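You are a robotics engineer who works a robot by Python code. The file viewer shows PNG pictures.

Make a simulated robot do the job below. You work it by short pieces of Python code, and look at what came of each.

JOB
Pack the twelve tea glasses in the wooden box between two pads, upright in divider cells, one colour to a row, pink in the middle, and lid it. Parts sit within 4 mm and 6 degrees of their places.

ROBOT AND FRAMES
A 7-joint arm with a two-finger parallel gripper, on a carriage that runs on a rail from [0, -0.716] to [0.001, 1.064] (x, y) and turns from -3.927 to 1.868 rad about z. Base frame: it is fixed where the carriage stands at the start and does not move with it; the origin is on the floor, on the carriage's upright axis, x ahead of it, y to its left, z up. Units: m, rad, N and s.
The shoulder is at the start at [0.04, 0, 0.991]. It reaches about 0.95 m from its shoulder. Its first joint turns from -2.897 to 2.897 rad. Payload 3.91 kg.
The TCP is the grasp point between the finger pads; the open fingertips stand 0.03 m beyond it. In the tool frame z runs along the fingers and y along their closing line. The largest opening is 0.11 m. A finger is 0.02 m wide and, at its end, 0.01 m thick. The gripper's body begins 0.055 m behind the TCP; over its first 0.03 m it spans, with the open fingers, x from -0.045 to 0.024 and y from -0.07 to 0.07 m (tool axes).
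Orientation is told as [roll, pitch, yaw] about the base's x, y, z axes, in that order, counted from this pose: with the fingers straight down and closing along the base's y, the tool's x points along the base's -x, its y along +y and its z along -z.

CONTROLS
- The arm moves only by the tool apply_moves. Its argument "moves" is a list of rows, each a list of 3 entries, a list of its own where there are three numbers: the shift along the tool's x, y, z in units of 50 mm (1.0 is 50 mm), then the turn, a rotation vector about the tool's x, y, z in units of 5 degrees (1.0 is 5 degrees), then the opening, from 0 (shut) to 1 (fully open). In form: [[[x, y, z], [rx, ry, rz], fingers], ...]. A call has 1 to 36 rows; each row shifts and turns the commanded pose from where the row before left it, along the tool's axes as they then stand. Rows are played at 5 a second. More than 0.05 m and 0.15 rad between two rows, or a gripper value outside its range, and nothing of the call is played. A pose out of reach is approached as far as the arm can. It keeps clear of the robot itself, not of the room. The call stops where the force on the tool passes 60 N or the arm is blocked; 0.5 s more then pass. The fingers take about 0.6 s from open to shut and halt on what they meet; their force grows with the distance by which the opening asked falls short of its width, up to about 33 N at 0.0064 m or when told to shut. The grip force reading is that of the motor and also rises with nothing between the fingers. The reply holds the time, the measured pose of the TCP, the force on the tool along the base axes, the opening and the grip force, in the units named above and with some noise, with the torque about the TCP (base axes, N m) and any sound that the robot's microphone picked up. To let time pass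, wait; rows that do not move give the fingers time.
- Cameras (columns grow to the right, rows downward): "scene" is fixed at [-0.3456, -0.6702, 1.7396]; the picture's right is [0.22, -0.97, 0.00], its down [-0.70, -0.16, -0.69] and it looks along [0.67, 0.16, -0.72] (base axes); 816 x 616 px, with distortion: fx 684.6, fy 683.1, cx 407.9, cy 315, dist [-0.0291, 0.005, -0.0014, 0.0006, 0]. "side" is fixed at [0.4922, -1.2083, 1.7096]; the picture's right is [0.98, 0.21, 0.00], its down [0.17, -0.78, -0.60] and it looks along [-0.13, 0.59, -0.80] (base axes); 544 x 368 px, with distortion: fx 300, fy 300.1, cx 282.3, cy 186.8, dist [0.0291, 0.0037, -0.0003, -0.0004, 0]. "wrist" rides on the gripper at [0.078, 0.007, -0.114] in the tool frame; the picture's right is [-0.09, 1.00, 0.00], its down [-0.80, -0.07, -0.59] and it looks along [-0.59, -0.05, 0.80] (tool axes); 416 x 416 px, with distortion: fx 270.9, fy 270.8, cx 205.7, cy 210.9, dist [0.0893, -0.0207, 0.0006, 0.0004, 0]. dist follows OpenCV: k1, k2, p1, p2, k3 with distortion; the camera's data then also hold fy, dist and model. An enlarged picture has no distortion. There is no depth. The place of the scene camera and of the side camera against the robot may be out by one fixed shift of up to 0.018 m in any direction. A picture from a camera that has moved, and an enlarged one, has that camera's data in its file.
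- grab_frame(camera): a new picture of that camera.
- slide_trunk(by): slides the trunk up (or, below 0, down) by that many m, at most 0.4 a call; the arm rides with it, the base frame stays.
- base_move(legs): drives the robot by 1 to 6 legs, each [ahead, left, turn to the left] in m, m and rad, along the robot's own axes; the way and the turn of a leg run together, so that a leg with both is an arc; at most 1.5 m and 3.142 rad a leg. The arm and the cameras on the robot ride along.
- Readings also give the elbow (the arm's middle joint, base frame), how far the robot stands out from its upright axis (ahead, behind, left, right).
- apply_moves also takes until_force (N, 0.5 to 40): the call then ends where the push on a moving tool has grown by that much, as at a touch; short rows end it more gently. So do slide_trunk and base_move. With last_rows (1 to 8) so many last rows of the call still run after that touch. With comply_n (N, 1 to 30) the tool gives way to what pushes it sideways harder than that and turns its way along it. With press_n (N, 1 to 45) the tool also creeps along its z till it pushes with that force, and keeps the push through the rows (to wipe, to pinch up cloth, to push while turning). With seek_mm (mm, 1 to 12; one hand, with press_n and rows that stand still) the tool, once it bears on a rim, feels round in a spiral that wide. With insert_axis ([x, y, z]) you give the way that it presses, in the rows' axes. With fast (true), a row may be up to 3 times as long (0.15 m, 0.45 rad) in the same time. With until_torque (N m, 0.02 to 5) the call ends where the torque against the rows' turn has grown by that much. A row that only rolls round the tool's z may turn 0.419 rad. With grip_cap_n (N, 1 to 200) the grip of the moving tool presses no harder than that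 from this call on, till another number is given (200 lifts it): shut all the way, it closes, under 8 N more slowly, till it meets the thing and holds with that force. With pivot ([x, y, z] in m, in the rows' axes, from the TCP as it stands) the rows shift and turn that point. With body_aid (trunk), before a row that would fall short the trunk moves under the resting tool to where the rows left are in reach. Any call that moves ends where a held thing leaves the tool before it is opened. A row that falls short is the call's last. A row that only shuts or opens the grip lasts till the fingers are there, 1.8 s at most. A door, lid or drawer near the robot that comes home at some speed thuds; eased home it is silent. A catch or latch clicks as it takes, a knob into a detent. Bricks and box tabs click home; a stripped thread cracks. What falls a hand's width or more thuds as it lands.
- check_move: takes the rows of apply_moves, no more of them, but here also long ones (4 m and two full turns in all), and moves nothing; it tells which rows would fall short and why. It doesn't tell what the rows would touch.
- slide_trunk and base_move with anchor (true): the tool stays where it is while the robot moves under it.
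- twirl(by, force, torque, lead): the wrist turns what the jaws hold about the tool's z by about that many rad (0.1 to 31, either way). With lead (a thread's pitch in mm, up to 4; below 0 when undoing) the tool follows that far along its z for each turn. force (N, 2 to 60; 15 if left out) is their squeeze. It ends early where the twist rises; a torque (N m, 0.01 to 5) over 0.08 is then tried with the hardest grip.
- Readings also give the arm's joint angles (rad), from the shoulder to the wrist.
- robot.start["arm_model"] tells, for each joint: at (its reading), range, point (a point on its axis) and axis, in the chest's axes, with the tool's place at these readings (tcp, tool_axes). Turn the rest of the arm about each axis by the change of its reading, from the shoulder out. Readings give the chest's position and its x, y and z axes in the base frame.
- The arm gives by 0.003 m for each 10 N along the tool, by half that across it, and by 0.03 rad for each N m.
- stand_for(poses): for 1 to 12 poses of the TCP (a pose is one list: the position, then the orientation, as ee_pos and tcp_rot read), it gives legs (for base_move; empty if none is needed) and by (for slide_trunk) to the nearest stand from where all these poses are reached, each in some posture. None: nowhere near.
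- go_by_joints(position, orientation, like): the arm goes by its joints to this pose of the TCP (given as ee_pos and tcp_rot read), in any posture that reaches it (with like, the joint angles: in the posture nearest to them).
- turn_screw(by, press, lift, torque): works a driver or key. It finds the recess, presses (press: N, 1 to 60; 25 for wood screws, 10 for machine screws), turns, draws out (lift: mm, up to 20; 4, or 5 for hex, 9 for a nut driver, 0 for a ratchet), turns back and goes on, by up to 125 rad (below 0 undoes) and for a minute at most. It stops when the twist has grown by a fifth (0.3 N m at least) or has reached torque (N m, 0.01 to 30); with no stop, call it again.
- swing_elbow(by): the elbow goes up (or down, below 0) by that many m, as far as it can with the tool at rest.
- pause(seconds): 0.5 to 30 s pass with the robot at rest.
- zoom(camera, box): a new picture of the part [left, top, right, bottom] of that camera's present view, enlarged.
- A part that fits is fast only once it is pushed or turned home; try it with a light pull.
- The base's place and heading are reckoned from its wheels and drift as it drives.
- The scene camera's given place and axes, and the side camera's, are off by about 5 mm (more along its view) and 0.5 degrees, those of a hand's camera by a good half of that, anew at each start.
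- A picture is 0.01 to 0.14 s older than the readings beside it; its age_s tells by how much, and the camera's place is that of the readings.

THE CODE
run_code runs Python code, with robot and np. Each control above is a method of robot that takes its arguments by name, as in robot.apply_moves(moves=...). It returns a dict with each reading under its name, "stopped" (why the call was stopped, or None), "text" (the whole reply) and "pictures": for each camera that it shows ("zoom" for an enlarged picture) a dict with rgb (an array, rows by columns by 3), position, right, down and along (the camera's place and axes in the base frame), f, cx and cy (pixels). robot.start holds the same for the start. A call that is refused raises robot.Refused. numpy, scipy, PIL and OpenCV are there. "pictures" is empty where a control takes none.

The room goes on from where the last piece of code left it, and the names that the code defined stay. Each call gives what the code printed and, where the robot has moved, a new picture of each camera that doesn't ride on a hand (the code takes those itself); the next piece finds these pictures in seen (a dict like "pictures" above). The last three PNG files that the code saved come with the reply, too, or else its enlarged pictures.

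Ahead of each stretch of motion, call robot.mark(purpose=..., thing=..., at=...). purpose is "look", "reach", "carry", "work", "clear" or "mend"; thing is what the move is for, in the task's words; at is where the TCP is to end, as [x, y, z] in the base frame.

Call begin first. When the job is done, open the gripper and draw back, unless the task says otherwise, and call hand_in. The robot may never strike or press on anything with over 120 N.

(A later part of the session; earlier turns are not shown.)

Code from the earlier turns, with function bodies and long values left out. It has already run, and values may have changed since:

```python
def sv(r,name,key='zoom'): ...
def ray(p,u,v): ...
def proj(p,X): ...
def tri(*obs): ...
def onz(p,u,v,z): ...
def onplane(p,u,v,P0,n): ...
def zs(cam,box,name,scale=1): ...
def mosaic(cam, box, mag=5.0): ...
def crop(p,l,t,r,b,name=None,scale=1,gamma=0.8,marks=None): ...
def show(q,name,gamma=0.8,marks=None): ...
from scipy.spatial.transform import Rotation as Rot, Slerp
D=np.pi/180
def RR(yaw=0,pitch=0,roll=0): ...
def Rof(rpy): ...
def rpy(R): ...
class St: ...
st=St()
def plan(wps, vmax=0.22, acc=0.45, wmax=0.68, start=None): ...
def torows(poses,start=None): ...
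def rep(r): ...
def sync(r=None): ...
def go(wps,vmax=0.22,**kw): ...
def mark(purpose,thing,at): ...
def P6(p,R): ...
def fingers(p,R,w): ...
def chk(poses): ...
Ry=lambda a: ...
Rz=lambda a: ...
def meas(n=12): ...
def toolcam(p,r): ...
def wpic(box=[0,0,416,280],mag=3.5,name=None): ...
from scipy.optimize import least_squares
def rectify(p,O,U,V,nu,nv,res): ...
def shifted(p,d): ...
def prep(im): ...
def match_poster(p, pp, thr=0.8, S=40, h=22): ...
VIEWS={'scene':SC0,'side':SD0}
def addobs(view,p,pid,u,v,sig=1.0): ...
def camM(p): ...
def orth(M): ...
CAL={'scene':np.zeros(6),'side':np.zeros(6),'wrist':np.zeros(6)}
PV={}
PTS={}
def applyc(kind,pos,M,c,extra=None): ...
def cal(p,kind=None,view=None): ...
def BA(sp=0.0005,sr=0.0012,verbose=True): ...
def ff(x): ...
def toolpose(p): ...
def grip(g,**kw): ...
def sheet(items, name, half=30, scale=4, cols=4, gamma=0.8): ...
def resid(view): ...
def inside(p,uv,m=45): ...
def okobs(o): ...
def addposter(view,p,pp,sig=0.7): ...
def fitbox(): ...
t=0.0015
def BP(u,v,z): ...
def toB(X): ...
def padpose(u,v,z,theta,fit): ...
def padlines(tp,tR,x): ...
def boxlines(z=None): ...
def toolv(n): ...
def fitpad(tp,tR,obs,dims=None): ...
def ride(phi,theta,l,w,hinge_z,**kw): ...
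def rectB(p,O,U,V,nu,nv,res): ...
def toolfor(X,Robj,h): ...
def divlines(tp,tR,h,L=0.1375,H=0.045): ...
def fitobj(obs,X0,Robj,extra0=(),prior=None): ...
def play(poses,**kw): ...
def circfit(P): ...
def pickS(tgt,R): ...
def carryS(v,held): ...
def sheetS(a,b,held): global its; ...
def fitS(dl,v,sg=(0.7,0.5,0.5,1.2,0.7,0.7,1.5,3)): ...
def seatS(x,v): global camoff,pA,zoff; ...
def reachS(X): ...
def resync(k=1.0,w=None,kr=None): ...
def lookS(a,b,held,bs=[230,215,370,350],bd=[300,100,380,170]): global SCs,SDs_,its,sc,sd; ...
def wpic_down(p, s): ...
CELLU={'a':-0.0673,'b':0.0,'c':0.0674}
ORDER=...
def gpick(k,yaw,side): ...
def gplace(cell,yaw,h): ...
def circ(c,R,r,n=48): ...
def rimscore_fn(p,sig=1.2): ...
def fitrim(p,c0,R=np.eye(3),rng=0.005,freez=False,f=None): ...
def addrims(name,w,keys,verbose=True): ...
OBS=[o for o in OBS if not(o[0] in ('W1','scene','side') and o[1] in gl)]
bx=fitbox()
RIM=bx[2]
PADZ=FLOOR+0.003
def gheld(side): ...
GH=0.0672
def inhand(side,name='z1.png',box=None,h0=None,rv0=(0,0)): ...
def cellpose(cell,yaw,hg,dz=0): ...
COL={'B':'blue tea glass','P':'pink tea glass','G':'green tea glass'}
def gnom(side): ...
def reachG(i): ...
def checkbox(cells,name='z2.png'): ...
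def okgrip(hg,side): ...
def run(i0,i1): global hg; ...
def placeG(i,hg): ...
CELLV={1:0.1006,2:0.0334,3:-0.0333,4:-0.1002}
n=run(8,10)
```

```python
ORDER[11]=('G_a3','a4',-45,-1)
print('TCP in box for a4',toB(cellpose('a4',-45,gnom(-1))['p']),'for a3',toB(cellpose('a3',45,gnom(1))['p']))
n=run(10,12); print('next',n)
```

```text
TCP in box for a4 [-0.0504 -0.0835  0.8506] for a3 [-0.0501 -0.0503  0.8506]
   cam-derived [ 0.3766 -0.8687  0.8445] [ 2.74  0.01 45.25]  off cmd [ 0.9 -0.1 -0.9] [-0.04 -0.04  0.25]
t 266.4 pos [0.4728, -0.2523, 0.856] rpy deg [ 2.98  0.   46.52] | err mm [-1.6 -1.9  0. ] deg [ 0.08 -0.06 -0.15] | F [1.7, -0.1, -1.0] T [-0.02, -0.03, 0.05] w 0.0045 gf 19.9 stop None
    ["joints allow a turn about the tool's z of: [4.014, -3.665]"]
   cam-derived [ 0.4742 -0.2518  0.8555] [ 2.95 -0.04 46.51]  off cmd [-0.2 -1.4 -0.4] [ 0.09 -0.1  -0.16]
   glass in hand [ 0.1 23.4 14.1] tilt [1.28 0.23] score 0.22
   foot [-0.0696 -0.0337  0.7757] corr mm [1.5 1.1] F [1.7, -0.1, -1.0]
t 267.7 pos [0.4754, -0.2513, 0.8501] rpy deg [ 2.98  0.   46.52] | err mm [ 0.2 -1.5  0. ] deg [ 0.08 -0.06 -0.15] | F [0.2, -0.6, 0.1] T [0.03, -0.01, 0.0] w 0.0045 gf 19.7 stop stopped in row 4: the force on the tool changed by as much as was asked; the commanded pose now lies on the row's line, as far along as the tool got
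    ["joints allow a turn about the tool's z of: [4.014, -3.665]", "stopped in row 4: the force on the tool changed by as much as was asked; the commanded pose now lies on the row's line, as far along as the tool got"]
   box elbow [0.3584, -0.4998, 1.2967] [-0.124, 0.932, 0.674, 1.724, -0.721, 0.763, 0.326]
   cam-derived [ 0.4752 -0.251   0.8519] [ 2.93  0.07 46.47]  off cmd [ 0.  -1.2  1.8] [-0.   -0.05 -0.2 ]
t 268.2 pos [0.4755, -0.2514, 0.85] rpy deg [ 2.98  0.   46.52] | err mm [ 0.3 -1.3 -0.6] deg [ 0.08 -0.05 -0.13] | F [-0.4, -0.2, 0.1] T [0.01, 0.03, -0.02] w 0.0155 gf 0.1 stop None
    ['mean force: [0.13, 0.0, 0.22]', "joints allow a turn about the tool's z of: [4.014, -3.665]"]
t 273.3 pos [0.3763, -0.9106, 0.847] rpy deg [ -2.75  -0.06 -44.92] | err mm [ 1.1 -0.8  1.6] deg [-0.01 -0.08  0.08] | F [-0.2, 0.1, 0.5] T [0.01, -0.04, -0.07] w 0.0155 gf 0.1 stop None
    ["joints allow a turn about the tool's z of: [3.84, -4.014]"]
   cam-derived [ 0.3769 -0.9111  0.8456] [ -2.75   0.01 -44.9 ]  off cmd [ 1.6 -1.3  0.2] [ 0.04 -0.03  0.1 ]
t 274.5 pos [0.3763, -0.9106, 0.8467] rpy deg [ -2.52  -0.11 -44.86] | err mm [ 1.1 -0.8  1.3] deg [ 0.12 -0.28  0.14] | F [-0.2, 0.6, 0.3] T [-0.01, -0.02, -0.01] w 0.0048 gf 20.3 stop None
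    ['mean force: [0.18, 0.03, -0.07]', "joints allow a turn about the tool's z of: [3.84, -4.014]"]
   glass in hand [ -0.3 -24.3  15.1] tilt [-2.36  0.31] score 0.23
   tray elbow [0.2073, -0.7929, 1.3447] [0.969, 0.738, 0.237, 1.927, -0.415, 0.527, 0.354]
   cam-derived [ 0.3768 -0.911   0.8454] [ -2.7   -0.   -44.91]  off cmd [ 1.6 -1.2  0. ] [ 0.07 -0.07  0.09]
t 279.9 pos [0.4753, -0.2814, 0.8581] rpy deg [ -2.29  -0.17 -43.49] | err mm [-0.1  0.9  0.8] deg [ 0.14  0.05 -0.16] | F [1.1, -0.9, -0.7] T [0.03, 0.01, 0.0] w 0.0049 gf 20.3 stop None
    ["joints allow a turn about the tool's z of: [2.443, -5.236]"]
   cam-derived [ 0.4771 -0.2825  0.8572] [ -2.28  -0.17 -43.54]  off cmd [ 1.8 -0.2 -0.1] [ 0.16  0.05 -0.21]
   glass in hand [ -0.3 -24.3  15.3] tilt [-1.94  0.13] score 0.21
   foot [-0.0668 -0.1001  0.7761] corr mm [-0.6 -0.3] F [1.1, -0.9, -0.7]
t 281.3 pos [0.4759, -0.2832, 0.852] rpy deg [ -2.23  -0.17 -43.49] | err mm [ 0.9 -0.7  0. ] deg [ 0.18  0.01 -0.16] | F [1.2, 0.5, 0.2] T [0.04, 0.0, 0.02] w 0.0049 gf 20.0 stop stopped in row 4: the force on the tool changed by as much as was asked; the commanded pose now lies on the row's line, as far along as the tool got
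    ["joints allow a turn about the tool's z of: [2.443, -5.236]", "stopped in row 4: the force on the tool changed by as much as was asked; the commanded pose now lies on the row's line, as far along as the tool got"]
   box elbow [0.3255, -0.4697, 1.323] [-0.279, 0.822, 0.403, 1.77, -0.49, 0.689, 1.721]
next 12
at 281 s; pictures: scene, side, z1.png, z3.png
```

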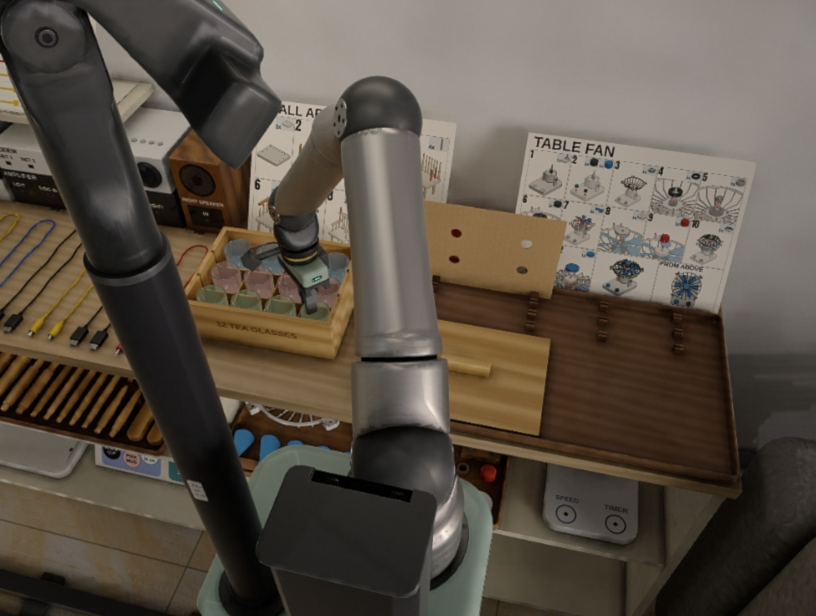

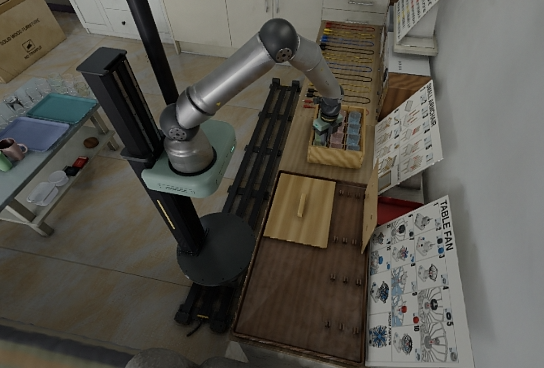

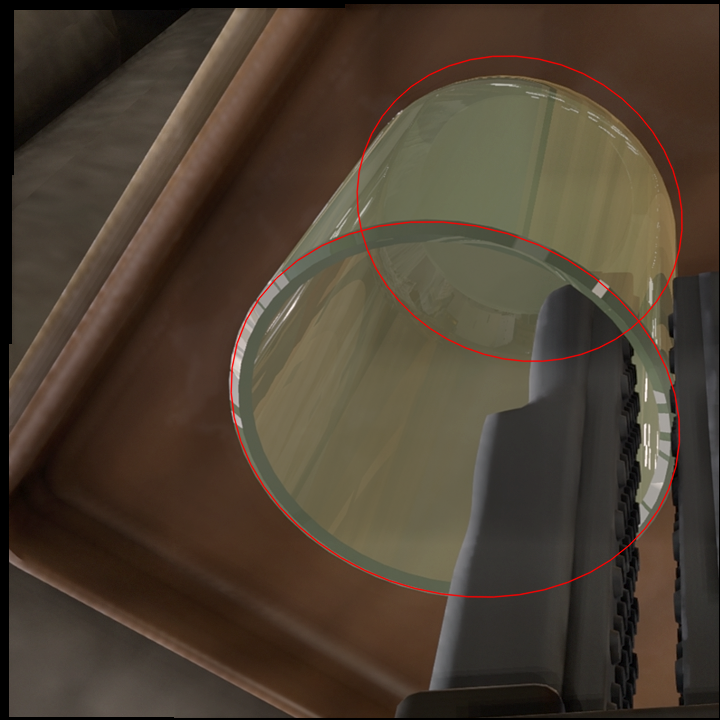

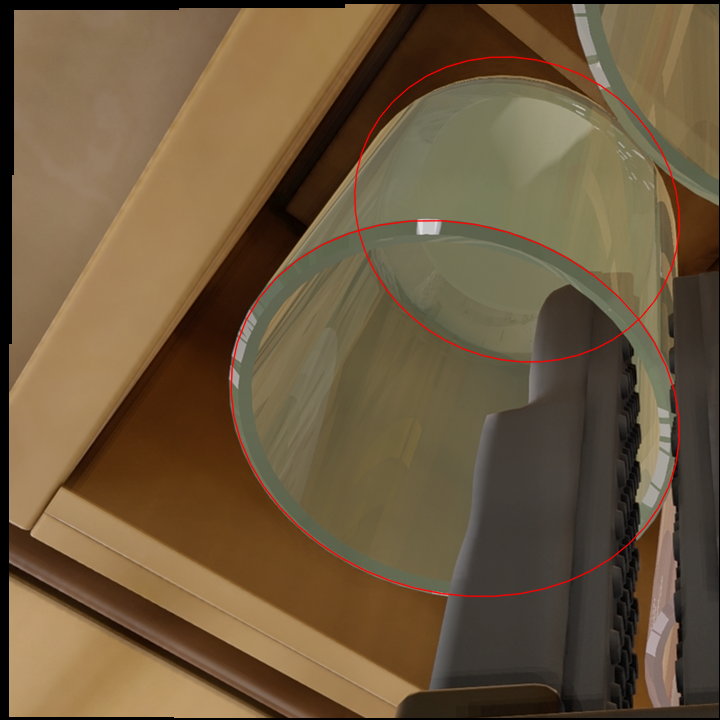

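```python
print(PTS['pad2 TL'],PTS['pad2 TR'])
resync(0.3,kr=0.1)
mark('clear','tea glass',st.p+[0,0,0.06]); grip(0.016)
p=st.p.copy(); X2=np.array([0.6650,-0.5875,1.012])
mark('reach','second pad',X2)
r=go([dict(p=p+[0,0,0.024],v=0.08,r=0.006),dict(p=p+[0,-0.003,0.075],r=0.035),dict(p=X2+[-0.015,0.02,0.035],R=RR(88),r=0.03,g=0.022),dict(p=X2,R=RR(90),v=0.08)])
a,b=resync(0)
W13=wpic(name='z1.png',mag=3.5)
CELLU={'a':-0.067,'b':0.0,'c':0.067}; CELLV={1:0.1005,2:0.0335,3:-0.0335,4:-0.1005}
checkbox([o[1] for o in ORDER])
S=cal(mosaic('side',[300,98,378,170],5.5)); f=rimscore_fn(S,0.6); ms=[]
for cell in [o[1] for o in ORDER]:
    X0=BP(CELLU[cell[0]],CELLV[int(cell[1])],PADZ+GH); X,s_=fitrim(S,X0,f=f,rng=0.004); ms.append(circ(X,np.eye(3),0.027)); print('side',cell,np.round((toB(X)-toB(X0))[:2]*1e3,1),round(s_,2),end=' | ')
crop(S,0,0,429,396,'z3.png',2.2,marks=ms+boxlines())
```

```text
[ 0.6642 -0.4558  0.9611] [ 0.6649 -0.7181  0.9608]
   cam-derived [ 0.4767 -0.2825  0.8521] [ -2.34  -0.1  -43.56]  off cmd [1.7 0.  0.1] [ 0.16  0.14 -0.24]
t 282.1 pos [0.4758, -0.2833, 0.852] rpy deg [ -2.23  -0.17 -43.49] | err mm [ 0.3 -0.8 -0. ] deg [ 0.17 -0.   -0.14] | F [0.0, 1.0, 0.2] T [0.01, 0.02, 0.0] w 0.0158 gf 0.0 stop None
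    ['mean force: [-0.13, 0.13, -0.16]', "joints allow a turn about the tool's z of: [2.443, -5.236]"]
t 287.4 pos [0.6639, -0.589, 1.012] rpy deg [ 0.06 -0.23 89.84] | err mm [-1.1 -1.5  0. ] deg [ 0.23  0.06 -0.16] | F [0.4, -0.2, -1.1] T [-0.01, 0.01, 0.02] w 0.022 gf 0.0 stop None
    ["joints allow a turn about the tool's z of: [5.061, -1.92]"]
   cam-derived [ 0.6632 -0.5888  1.0116] [ 0.08 -0.19 89.8 ]  off cmd [-1.8 -1.3 -0.4] [ 0.19  0.08 -0.2 ]
    c1 off (u,v) mm [0.9 0.3] score 0.2
    c2 off (u,v) mm [ 0.  -0.1] score 0.2
    c3 off (u,v) mm [ 1.1 -0.8] score 0.2
    c4 off (u,v) mm [ 1.6 -1.3] score 0.2
    b4 off (u,v) mm [ 0.1 -2.3] score 0.19
    b3 off (u,v) mm [-0.5 -1.2] score 0.19
    b2 off (u,v) mm [ 0.  -0.6] score 0.19
    b1 off (u,v) mm [ 0.9 -0.7] score 0.19
    a1 off (u,v) mm [-0.5 -0.3] score 0.17
    a2 off (u,v) mm [ 0.5 -0.9] score 0.18
    a3 off (u,v) mm [ 0.3 -0.4] score 0.18
    a4 off (u,v) mm [ 0.1 -0.2] score 0.18
side c1 [-2.1 -4. ] 0.0 | side c2 [ 3.3 -2.8] 0.0 | side c3 [ 0.3 -0.2] 0.08 | side c4 [ 0.6 -0.8] 0.14 | side b4 [-0.9 -1.8] 0.13 | side b3 [-0.5 -0.4] 0.06 | side b2 [-3.3 -8.7] 0.01 | side b1 [-1.9 -1.7] 0.0 | side a1 [ 2.  -1.6] 0.06 | side a2 [4.3 5. ] 0.05 | side a3 [-0.1  0.5] 0.08 | side a4 [-0.5  0.3] 0.14 |
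at 287 s; pictures: scene, side, z1.png, z2.png, z3.png
```

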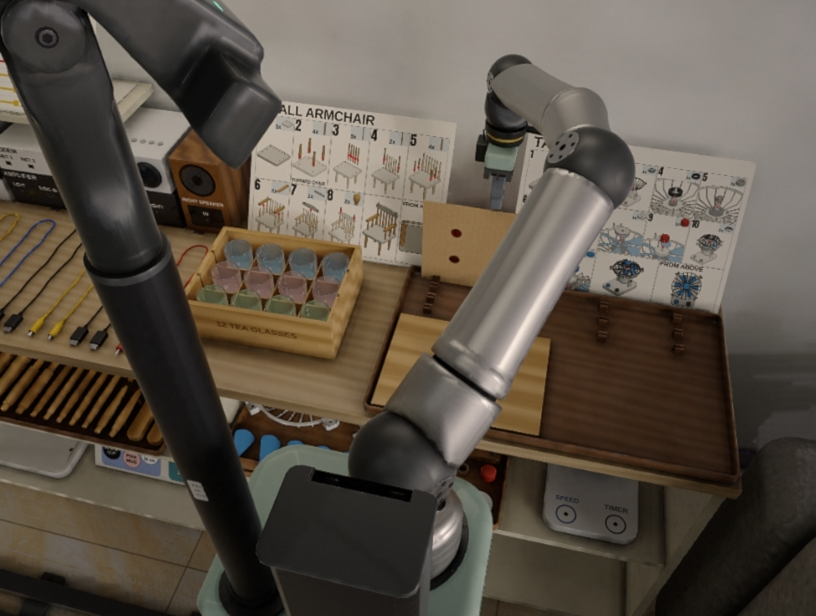

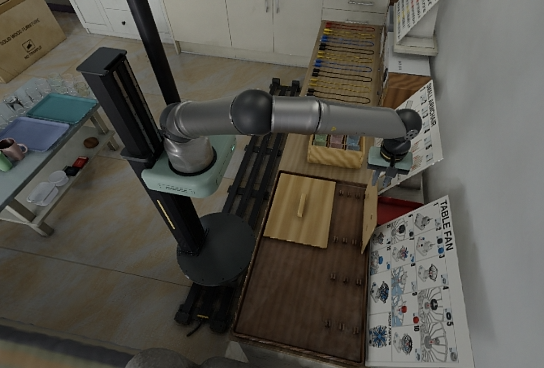

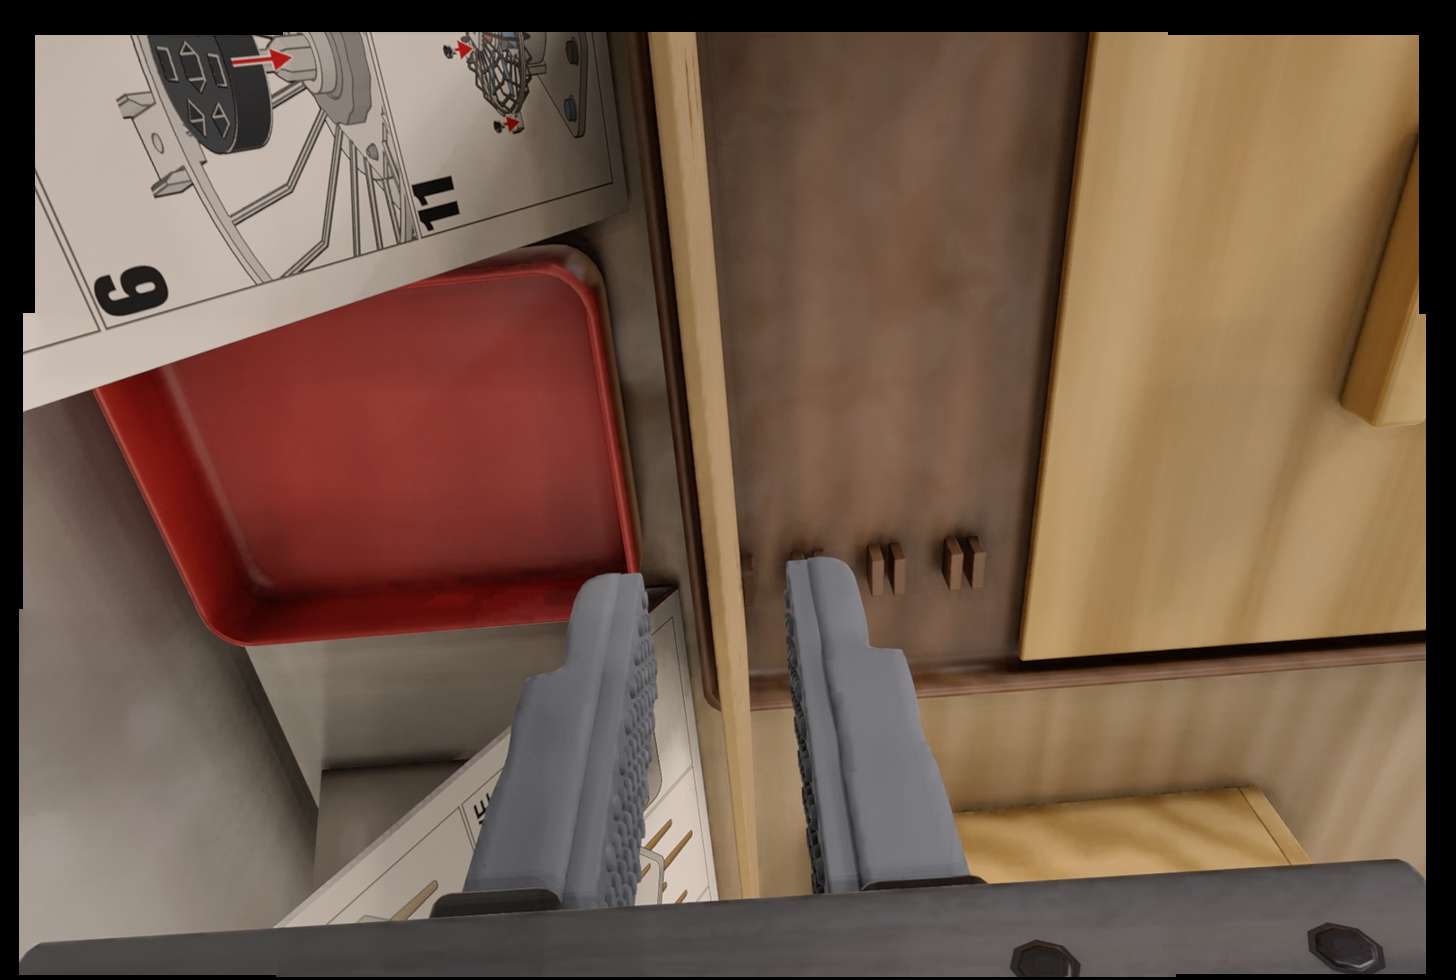

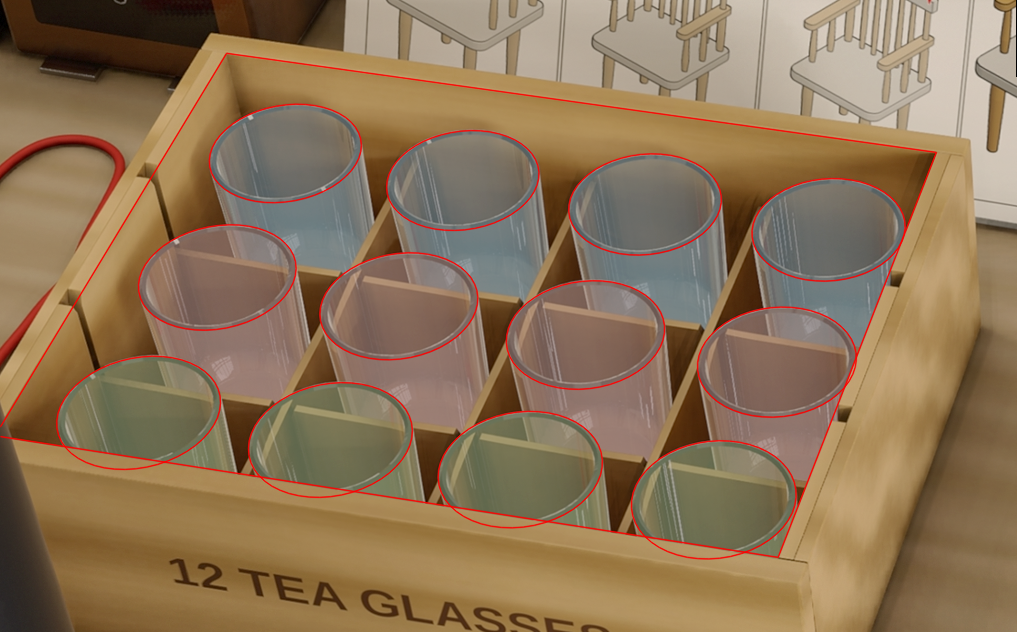

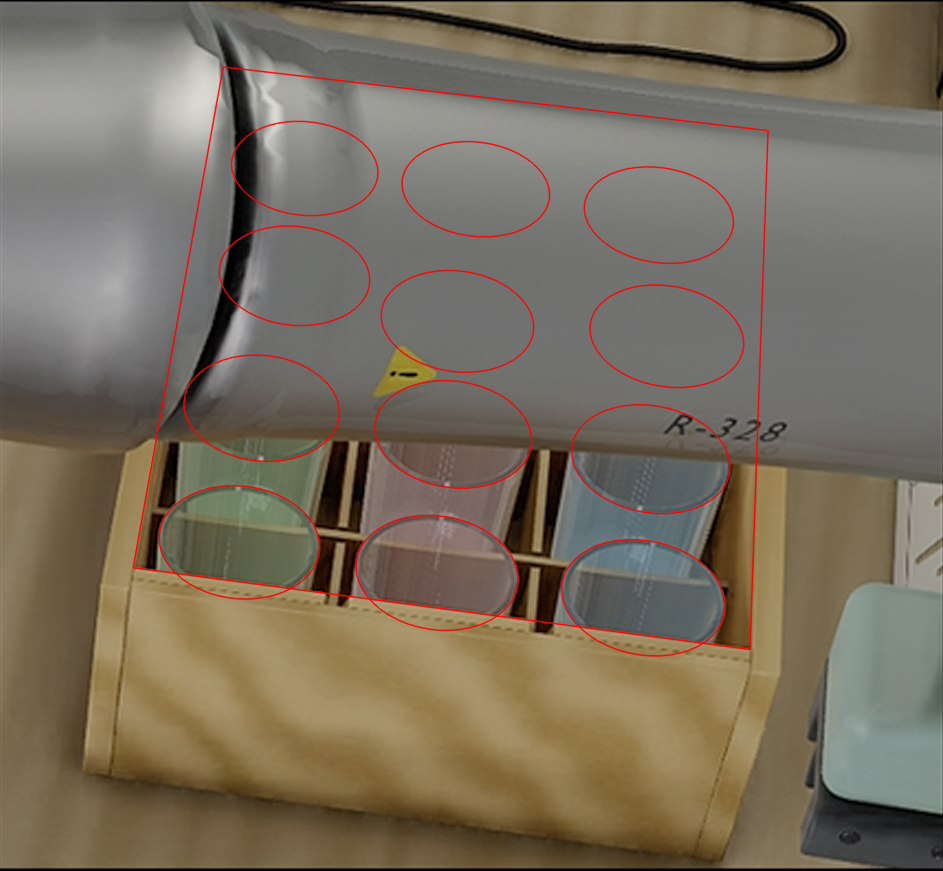

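```python
c=cal(W13); P=[onz(c,*uv,0.961) for uv in ((648,35),(676,35),(728,700),(736,895),(748,895))]; print(P)
xc=(P[0][0]+P[1][0])/2
resync(0.8,kr=0.2)
tgt=np.array([xc+0.0002,-0.5872,0.961+0.016])
mark('reach','second pad',tgt)
go([dict(p=tgt+[0,0,0.018],R=RR(90),r=0.008),dict(p=tgt,v=0.06,g=0.016)])
r=grip(0,grip_cap_n=200)
a,b=resync(0.3,kr=0.1)
print(chk([(st.p+[0,0,0.115],st.R),([0.47,-0.25,1.07],Ry(-30)@RR(91.7)),([0.41,-0.2,0.93],Ry(-72)@RR(91.7)),([0.408,-0.2,0.875],Ry(-80)@RR(91.7)),([0.44,-0.2,0.9],Ry(-18)@RR(91.7))]))
```

```text
[array([ 0.6657, -0.6678,  0.961 ]), array([ 0.6619, -0.6675,  0.961 ]), array([ 0.6641, -0.5588,  0.961 ]), array([ 0.667 , -0.5024,  0.961 ]), array([ 0.6642, -0.5021,  0.961 ])]
   cam-derived [ 0.6632 -0.5888  1.0116] [ 0.08 -0.19 89.8 ]  off cmd [-1.8 -1.3 -0.4] [ 0.19  0.08 -0.2 ]
t 288.9 pos [0.6656, -0.5878, 0.9768] rpy deg [ 0.    0.29 89.84] | err mm [ 1.6 -0.6 -0.2] deg [-0.29  0.   -0.16] | F [-0.5, -0.6, -0.1] T [-0.02, -0.01, -0.03] w 0.0159 gf 0.1 stop None
    ["joints allow a turn about the tool's z of: [5.061, -1.92]"]
t 289.2 pos [0.6657, -0.5878, 0.9767] rpy deg [ 0.    0.29 89.84] | err mm [ 1.7 -0.6 -0.3] deg [-0.29  0.   -0.16] | F [0.3, 0.0, -1.2] T [0.0, 0.0, -0.03] w 0.0019 gf 32.6 stop None
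    ['mean force: [0.04, 0.33, -0.3]', "joints allow a turn about the tool's z of: [5.061, -1.92]"]
   cam-derived [ 0.6653 -0.5867  0.9766] [-0.09  0.25 89.72]  off cmd [ 1.3  0.5 -0.4] [-0.25 -0.09 -0.28]
every row is in reach
at 289 s; pictures: scene, side
```

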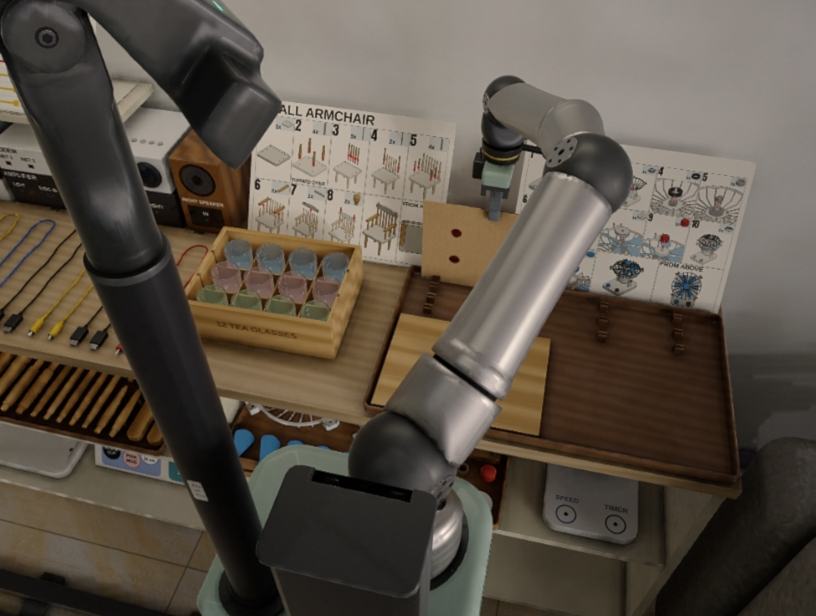

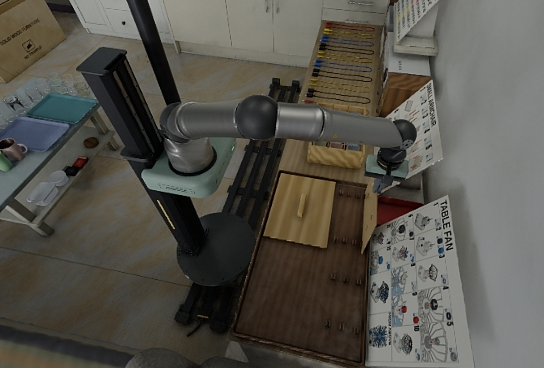

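```python
mark('carry','second pad',[0.49,-0.29,1.085])
r=go([dict(p=st.p+[0,0,0.025],v=0.07,r=0.005),dict(p=[0.655,-0.587,1.097],r=0.03),dict(p=[0.49,-0.29,1.085],R=Rz(bx[3])@Ry(-15)@RR(90))])
a,b=resync(0)
W14=wpic(name='z3.png',mag=3.5); VIEWS['W14']=W14; print(addposter('W14',W14,cal(W14)))
for k_,uv in (('B far-right outer',None),): pass
SC2b=mosaic('scene',[210,165,390,285],5.5); SD2b=crop(mosaic('side',[300,55,380,170],5.5),0,0,440,632,None,1.6)
pf0=np.array([0,0.0002,0.1143,0,-0.25*D,0,0.1317,0.0987])
PF=[('sc',(-1,t,-1)),('sc',(-1,t,1)),('sc',(-.067,t,-.0335)),('sc',(.067,t,-.0335)),('sc',(-.067,t,.0335)),('sc',(.067,t,.0335)),('sd',(1,0,-1)),('sd',(1,0,1)),('sd',(-.067,-t,.0335)),('sd',(.067,-t,-.0335)),('sd',(.067,-t,.0335))]
def padpt(tp,tR,x,q):
    q=np.array(q,float); q[0]*=x[6] if abs(q[0])==1 else 1; q[2]*=x[7] if abs(q[2])==1 else 1
    return tp+tR@(x[:3]+Rot.from_rotvec(x[3:6]).as_matrix()@q)
sc=cal(SC2b); sd=cal(SD2b)
its=[((sc if k=='sc' else sd),*proj(sc if k=='sc' else sd,padpt(a,b,pf0,q))[0]) for k,q in PF]; sheet(its,'z1.png',half=42,scale=3,cols=4)
show(sc,'z2.png',marks=padlines(a,b,pf0))
```

```text
t 292.7 pos [0.4909, -0.2898, 1.084] rpy deg [-14.61  -0.06  91.67] | err mm [ 0.9  0.2 -1. ] deg [0.05 0.39 0.  ] | F [0.1, 0.1, -1.4] T [0.02, 0.03, 0.02] w 0.0019 gf 33.2 stop None
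    ["joints allow a turn about the tool's z of: [3.84, -2.793]"]
   cam-derived [ 0.489  -0.2902  1.0842] [-14.59  -0.06  91.71]  off cmd [-1.  -0.2 -0.8] [0.05 0.41 0.04]
60
at 293 s; pictures: scene, side, z3.png, z1.png, z2.png
```

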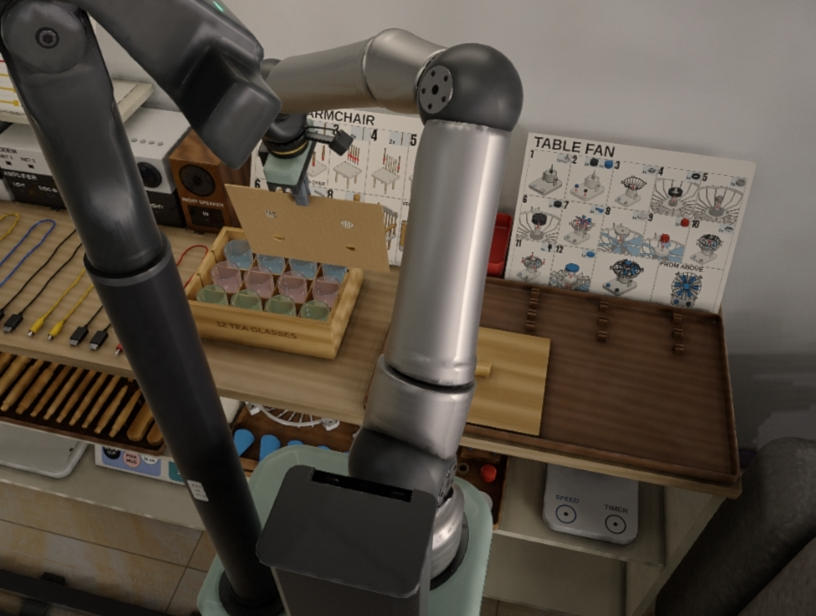

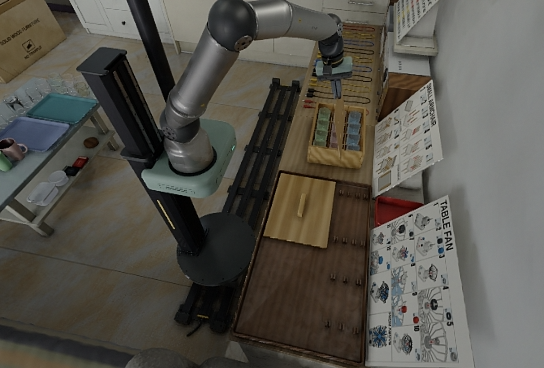

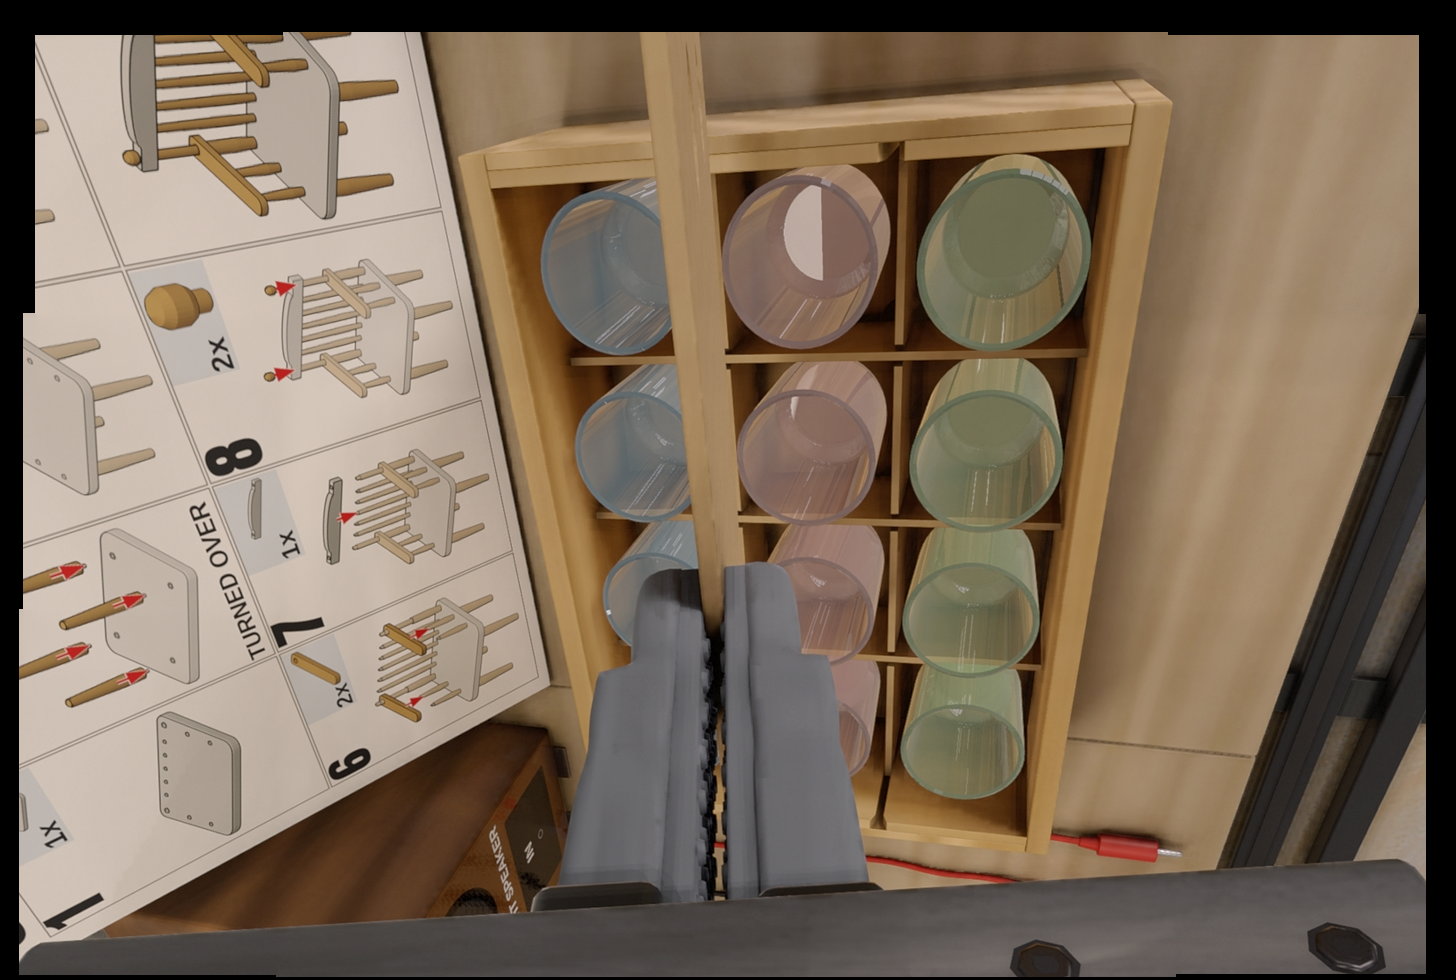

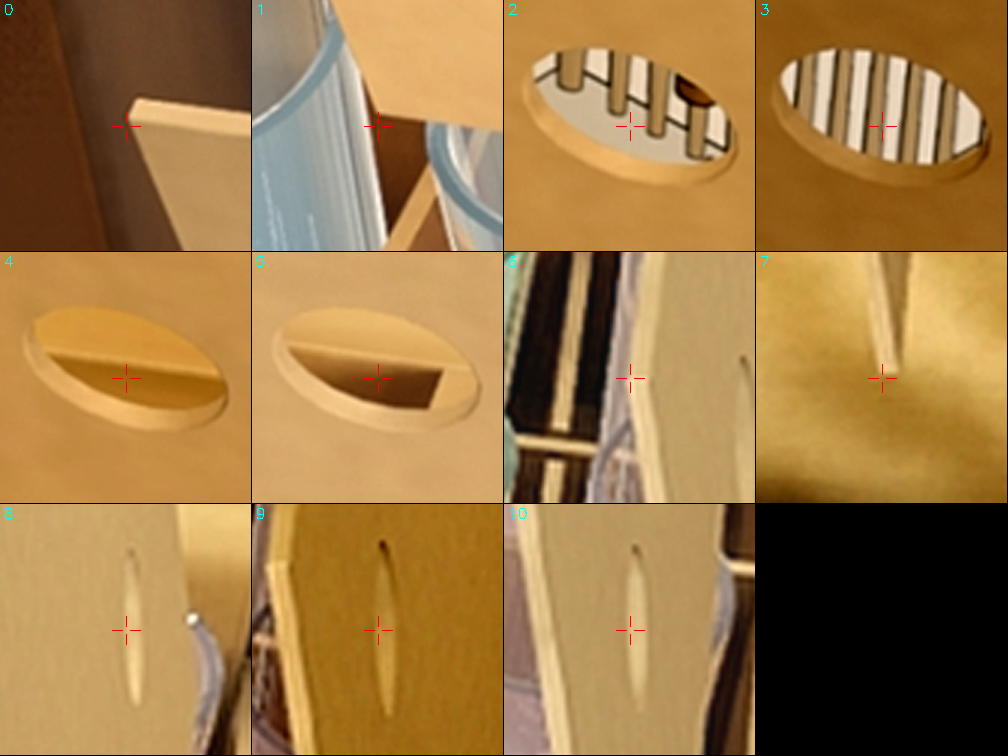

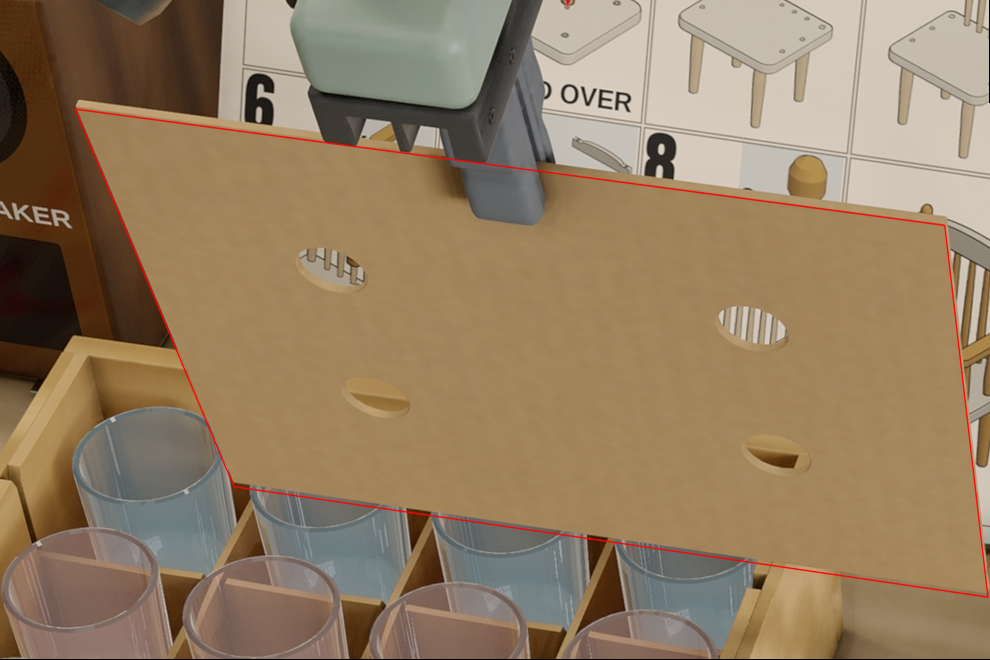

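```python
def resect(name,extra=()):
    w=VIEWS[name]; ob=[(PTS[o[1]],o[2],o[3],o[4]) for o in OBS if o[0]==name and o[1] in PTS]+[(X,(u-w['cx'])/w['f'],(v-w['cy'])/w['f'],1/w['f']) for X,u,v in extra]
    X=np.array([o[0] for o in ob]); xy=np.array([o[1:3] for o in ob]); sg=np.array([o[3] for o in ob])
    def f(x):
        pos,M=applyc('wrist',w['position'],camM(w),CAL['wrist'],x); q=(X-pos)@M
        return np.concatenate([((q[:,:2]/q[:,2:]-xy)/sg[:,None]).ravel(),x[:3]/0.001,x[3:]/0.0015])
    s=least_squares(f,np.zeros(6),x_scale=0.001,loss='soft_l1'); PV[name]=s.x; print(name,len(ob),np.round(s.x[:3]*1e3,1),np.round(s.x[3:]/D,2),'med',np.median(np.abs(s.fun)))
    return toolv(name)
tp,tR=resect('W14'); print(tp,st.p)
dl=np.array([(1,-9),(0,-12),(1,-9),(1,-9),(0,-9),(-1,-9),(8,-6),(8,-3),(8,-2),(8,-1),(8,-1)])/3
pf=fitpad(tp,tR,[(i[0],np.array(i[1:])+d_,q) for i,d_,(k_,q) in zip(its,dl,PF)])
GT=PADZ+GH
st.p=st.p+0.6*(tp-st.p)
w1=padpose(0.055,-0.025,RIM+0.028,52,pf); w1.update(r=0.05)
w2=padpose(0.090,0,RIM+0.007,22,pf)
poses=plan([w1,w2],0.16)
zs_=[min(p_[2] for p_ in padlines(p,R,pf)[0]) for p,R,g in poses]; us_=[max(toB(p_)[0] for p_ in padlines(p,R,pf)[0]) for p,R,g in poses]
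print(np.round(zs_,3),np.round(us_,3))
if min(zs_)>RIM+0.004:
    mark('carry','second pad',w2['p']); r=play(poses); a,b=resync(0)
    W15=wpic(name='z3.png',mag=3.5); VIEWS['W15']=W15; print(addposter('W15',W15,cal(W15)))
    tp,tR=resect('W15'); print(tp,st.p,[np.round(toB(q)*1e3,1) for q in padlines(tp,tR,pf)[0][:4]])
    SD8=crop(mosaic('side',[280,80,380,170],5.5),0,0,550,495,None,1.9); show(cal(SD8),'z2.png',marks=padlines(tp,tR,pf)+boxlines())
```

```text
W14 60 [ 0.5  0.  -0.1] [ 0.02 -0.04 -0.  ] med 0.0774578907982481
[ 0.4895 -0.2902  1.0841] [ 0.49  -0.29   1.085]
[ -0.2  -0.3 114. ] [ 0.04 -0.25  0.02] [0.1316 0.0987] [ 0.1 -0.2  0.5  0.7 -0.3 -0.1 -0.5  0.   0.1 -0.3  0.2 -0.1 -0.2  0.9  0.2  0.1  0.  -0.2 -0.1 -0.5  0.  -0.5]
[0.877 0.875 0.874 0.873 0.869 0.864 0.86  0.858 0.857] [0.023 0.033 0.045 0.056 0.067 0.077 0.084 0.088 0.089]
t 294.8 pos [0.4158, -0.2022, 0.9387] rpy deg [-68.01   0.34  91.62] | err mm [ 0.2 -0.8  0.6] deg [-0.23 -0.06  0.17] | F [-0.4, 0.2, -1.1] T [0.02, 0.07, -0.01] w 0.0019 gf 32.9 stop None
    ["joints allow a turn about the tool's z of: [2.443, -4.363]"]
   cam-derived [ 0.4142 -0.2014  0.9366] [-68.05   0.3   91.5 ]  off cmd [-1.4  0.1 -1.4] [-0.18 -0.09  0.05]
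55
W15 52 [ 0.  -0.4  1. ] [-0.02 -0.04  0.03] med 0.11150718842355019
[ 0.4142 -0.2017  0.9377] [ 0.4156 -0.2014  0.9381] [array([  88.3, -131.8,  857.7]), array([ -94.9, -131.8,  931.3]), array([-95.3, 131.4, 930.4]), array([ 88. , 131.4, 856.8])]
at 295 s; pictures: scene, side, z3.png, z2.png
```

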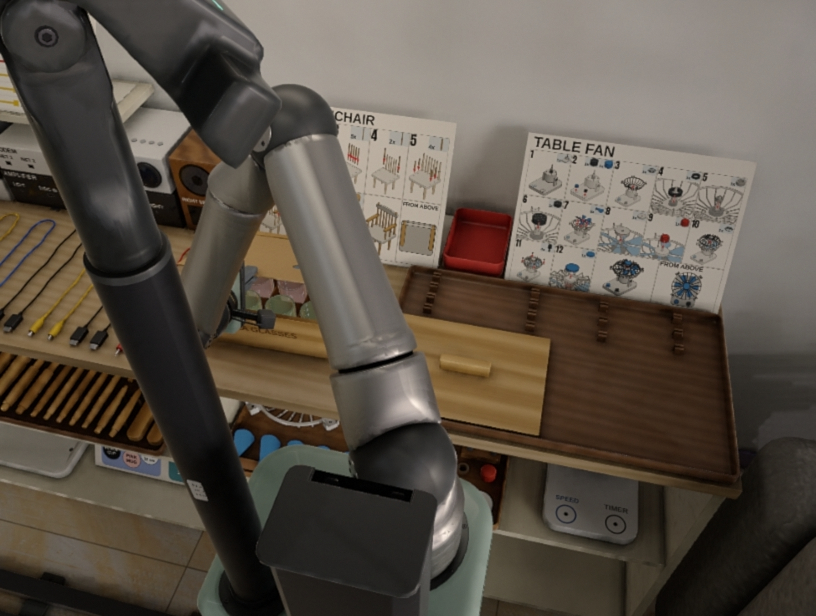

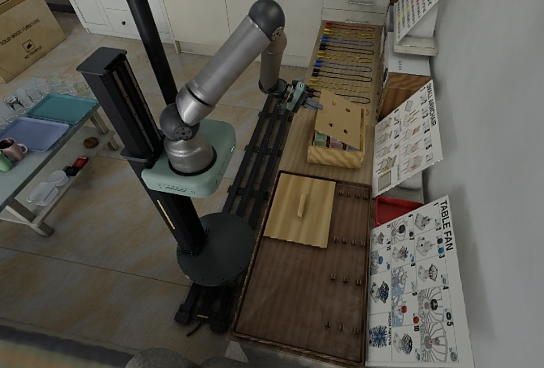

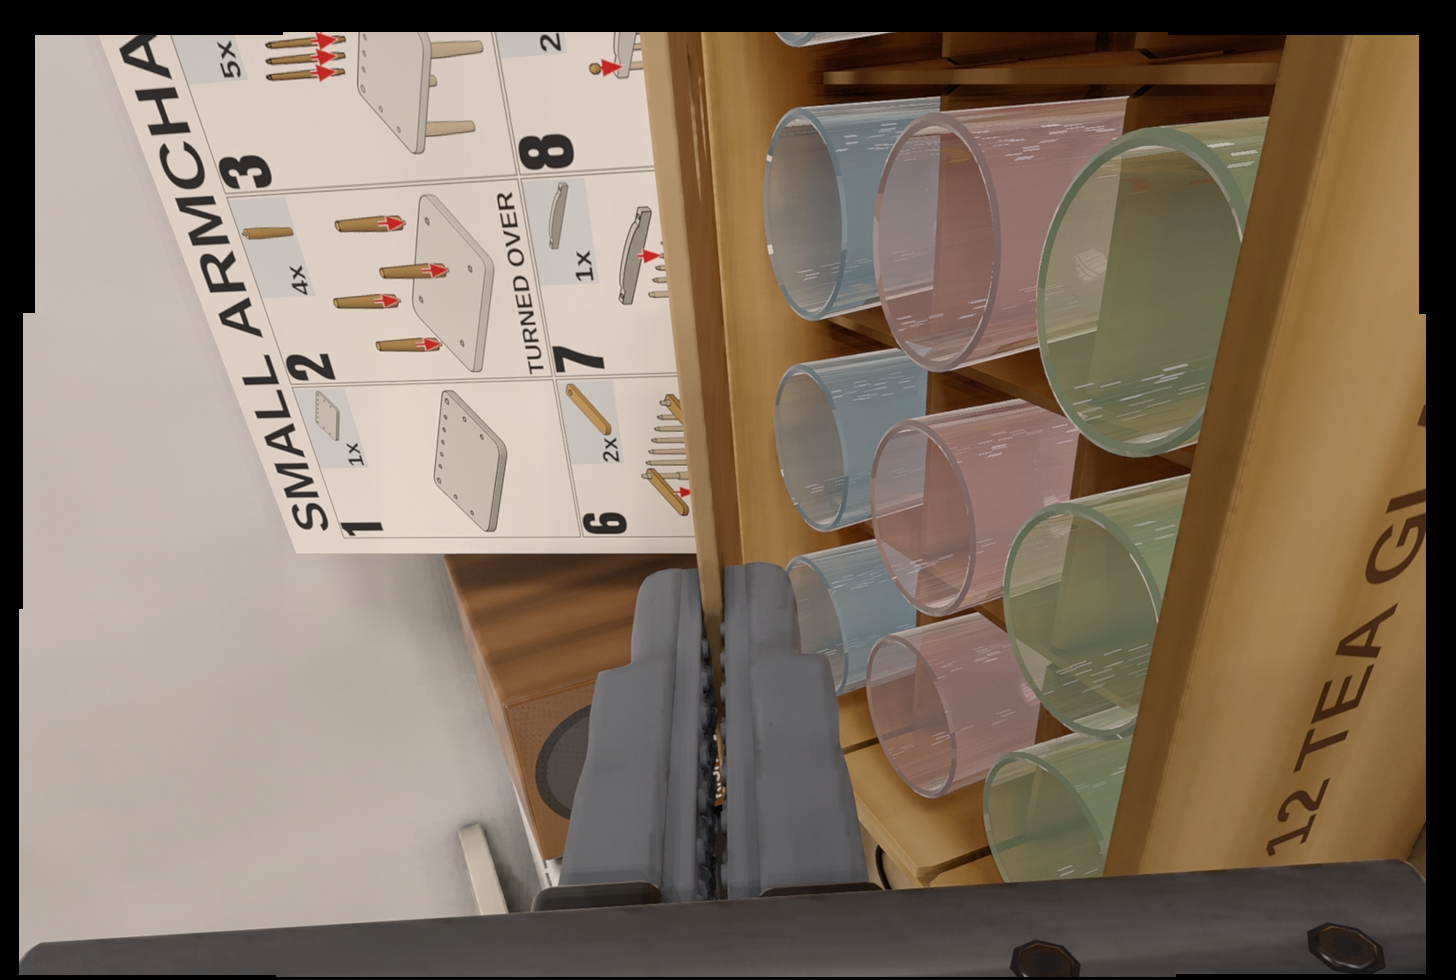

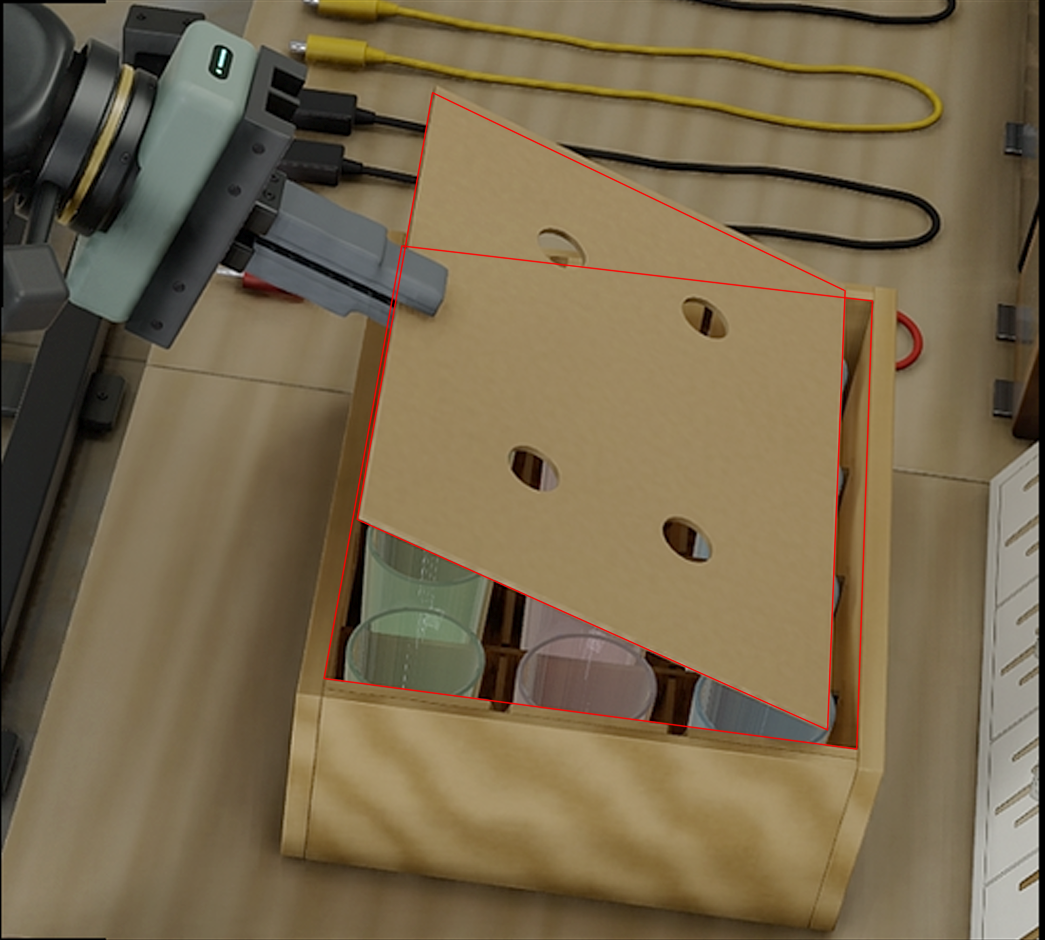

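```python
st.p=st.p+0.8*(tp-st.p); st.R=Rot.from_rotvec(0.5*Rot.from_matrix(tR@st.R.T).as_rotvec()).as_matrix()@st.R
w1=padpose(0.0955,0,RIM-0.004,17,pf); w1.update(v=0.05,r=0.01)
w2=padpose(0.0988,0,GT+0.002,10,pf); w2.update(v=0.04)
mark('carry','second pad',w2['p'])
r=go([w1,w2],vmax=0.1); a,b=resync(0)
W16=wpic(name='z3.png',mag=3.5); VIEWS['W16']=W16; print(addposter('W16',W16,cal(W16)))
tp,tR=resect('W16'); print(tp,st.p,[np.round(toB(q)*1e3,1) for q in padlines(tp,tR,pf)[0][:4]],GT)
SD8=crop(mosaic('side',[280,85,380,170],5.5),0,0,550,467,None,1.9); show(cal(SD8),'z2.png',marks=padlines(tp,tR,pf))
```

```text
t 296.8 pos [0.4143, -0.2007, 0.8767] rpy deg [-79.87  -0.11  91.56] | err mm [2.1 0.8 0.7] deg [0.18 0.09 0.13] | F [0.7, 1.1, -0.4] T [-0.03, -0.02, 0.02] w 0.0019 gf 33.6 stop None
    ["joints allow a turn about the tool's z of: [1.92, -4.712]"]
   cam-derived [ 0.413  -0.201   0.8736] [-79.99   0.02  91.51]  off cmd [ 0.9  0.5 -2.4] [ 0.05 -0.03  0.09]
37
W16 37 [ 0.1 -0.4  1.8] [ 0.07 -0.04  0.01] med 0.08543351431361527
[ 0.4131 -0.2014  0.8755] [ 0.4122 -0.2015  0.876 ] [array([  99.7, -131.1,  837.3]), array([ -94.8, -131.4,  871.4]), array([-95.2, 131.7, 871.9]), array([ 99.3, 132.1, 837.9])] 0.8372944376576039
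at 297 s; pictures: scene, side, z3.png, z2.png
```

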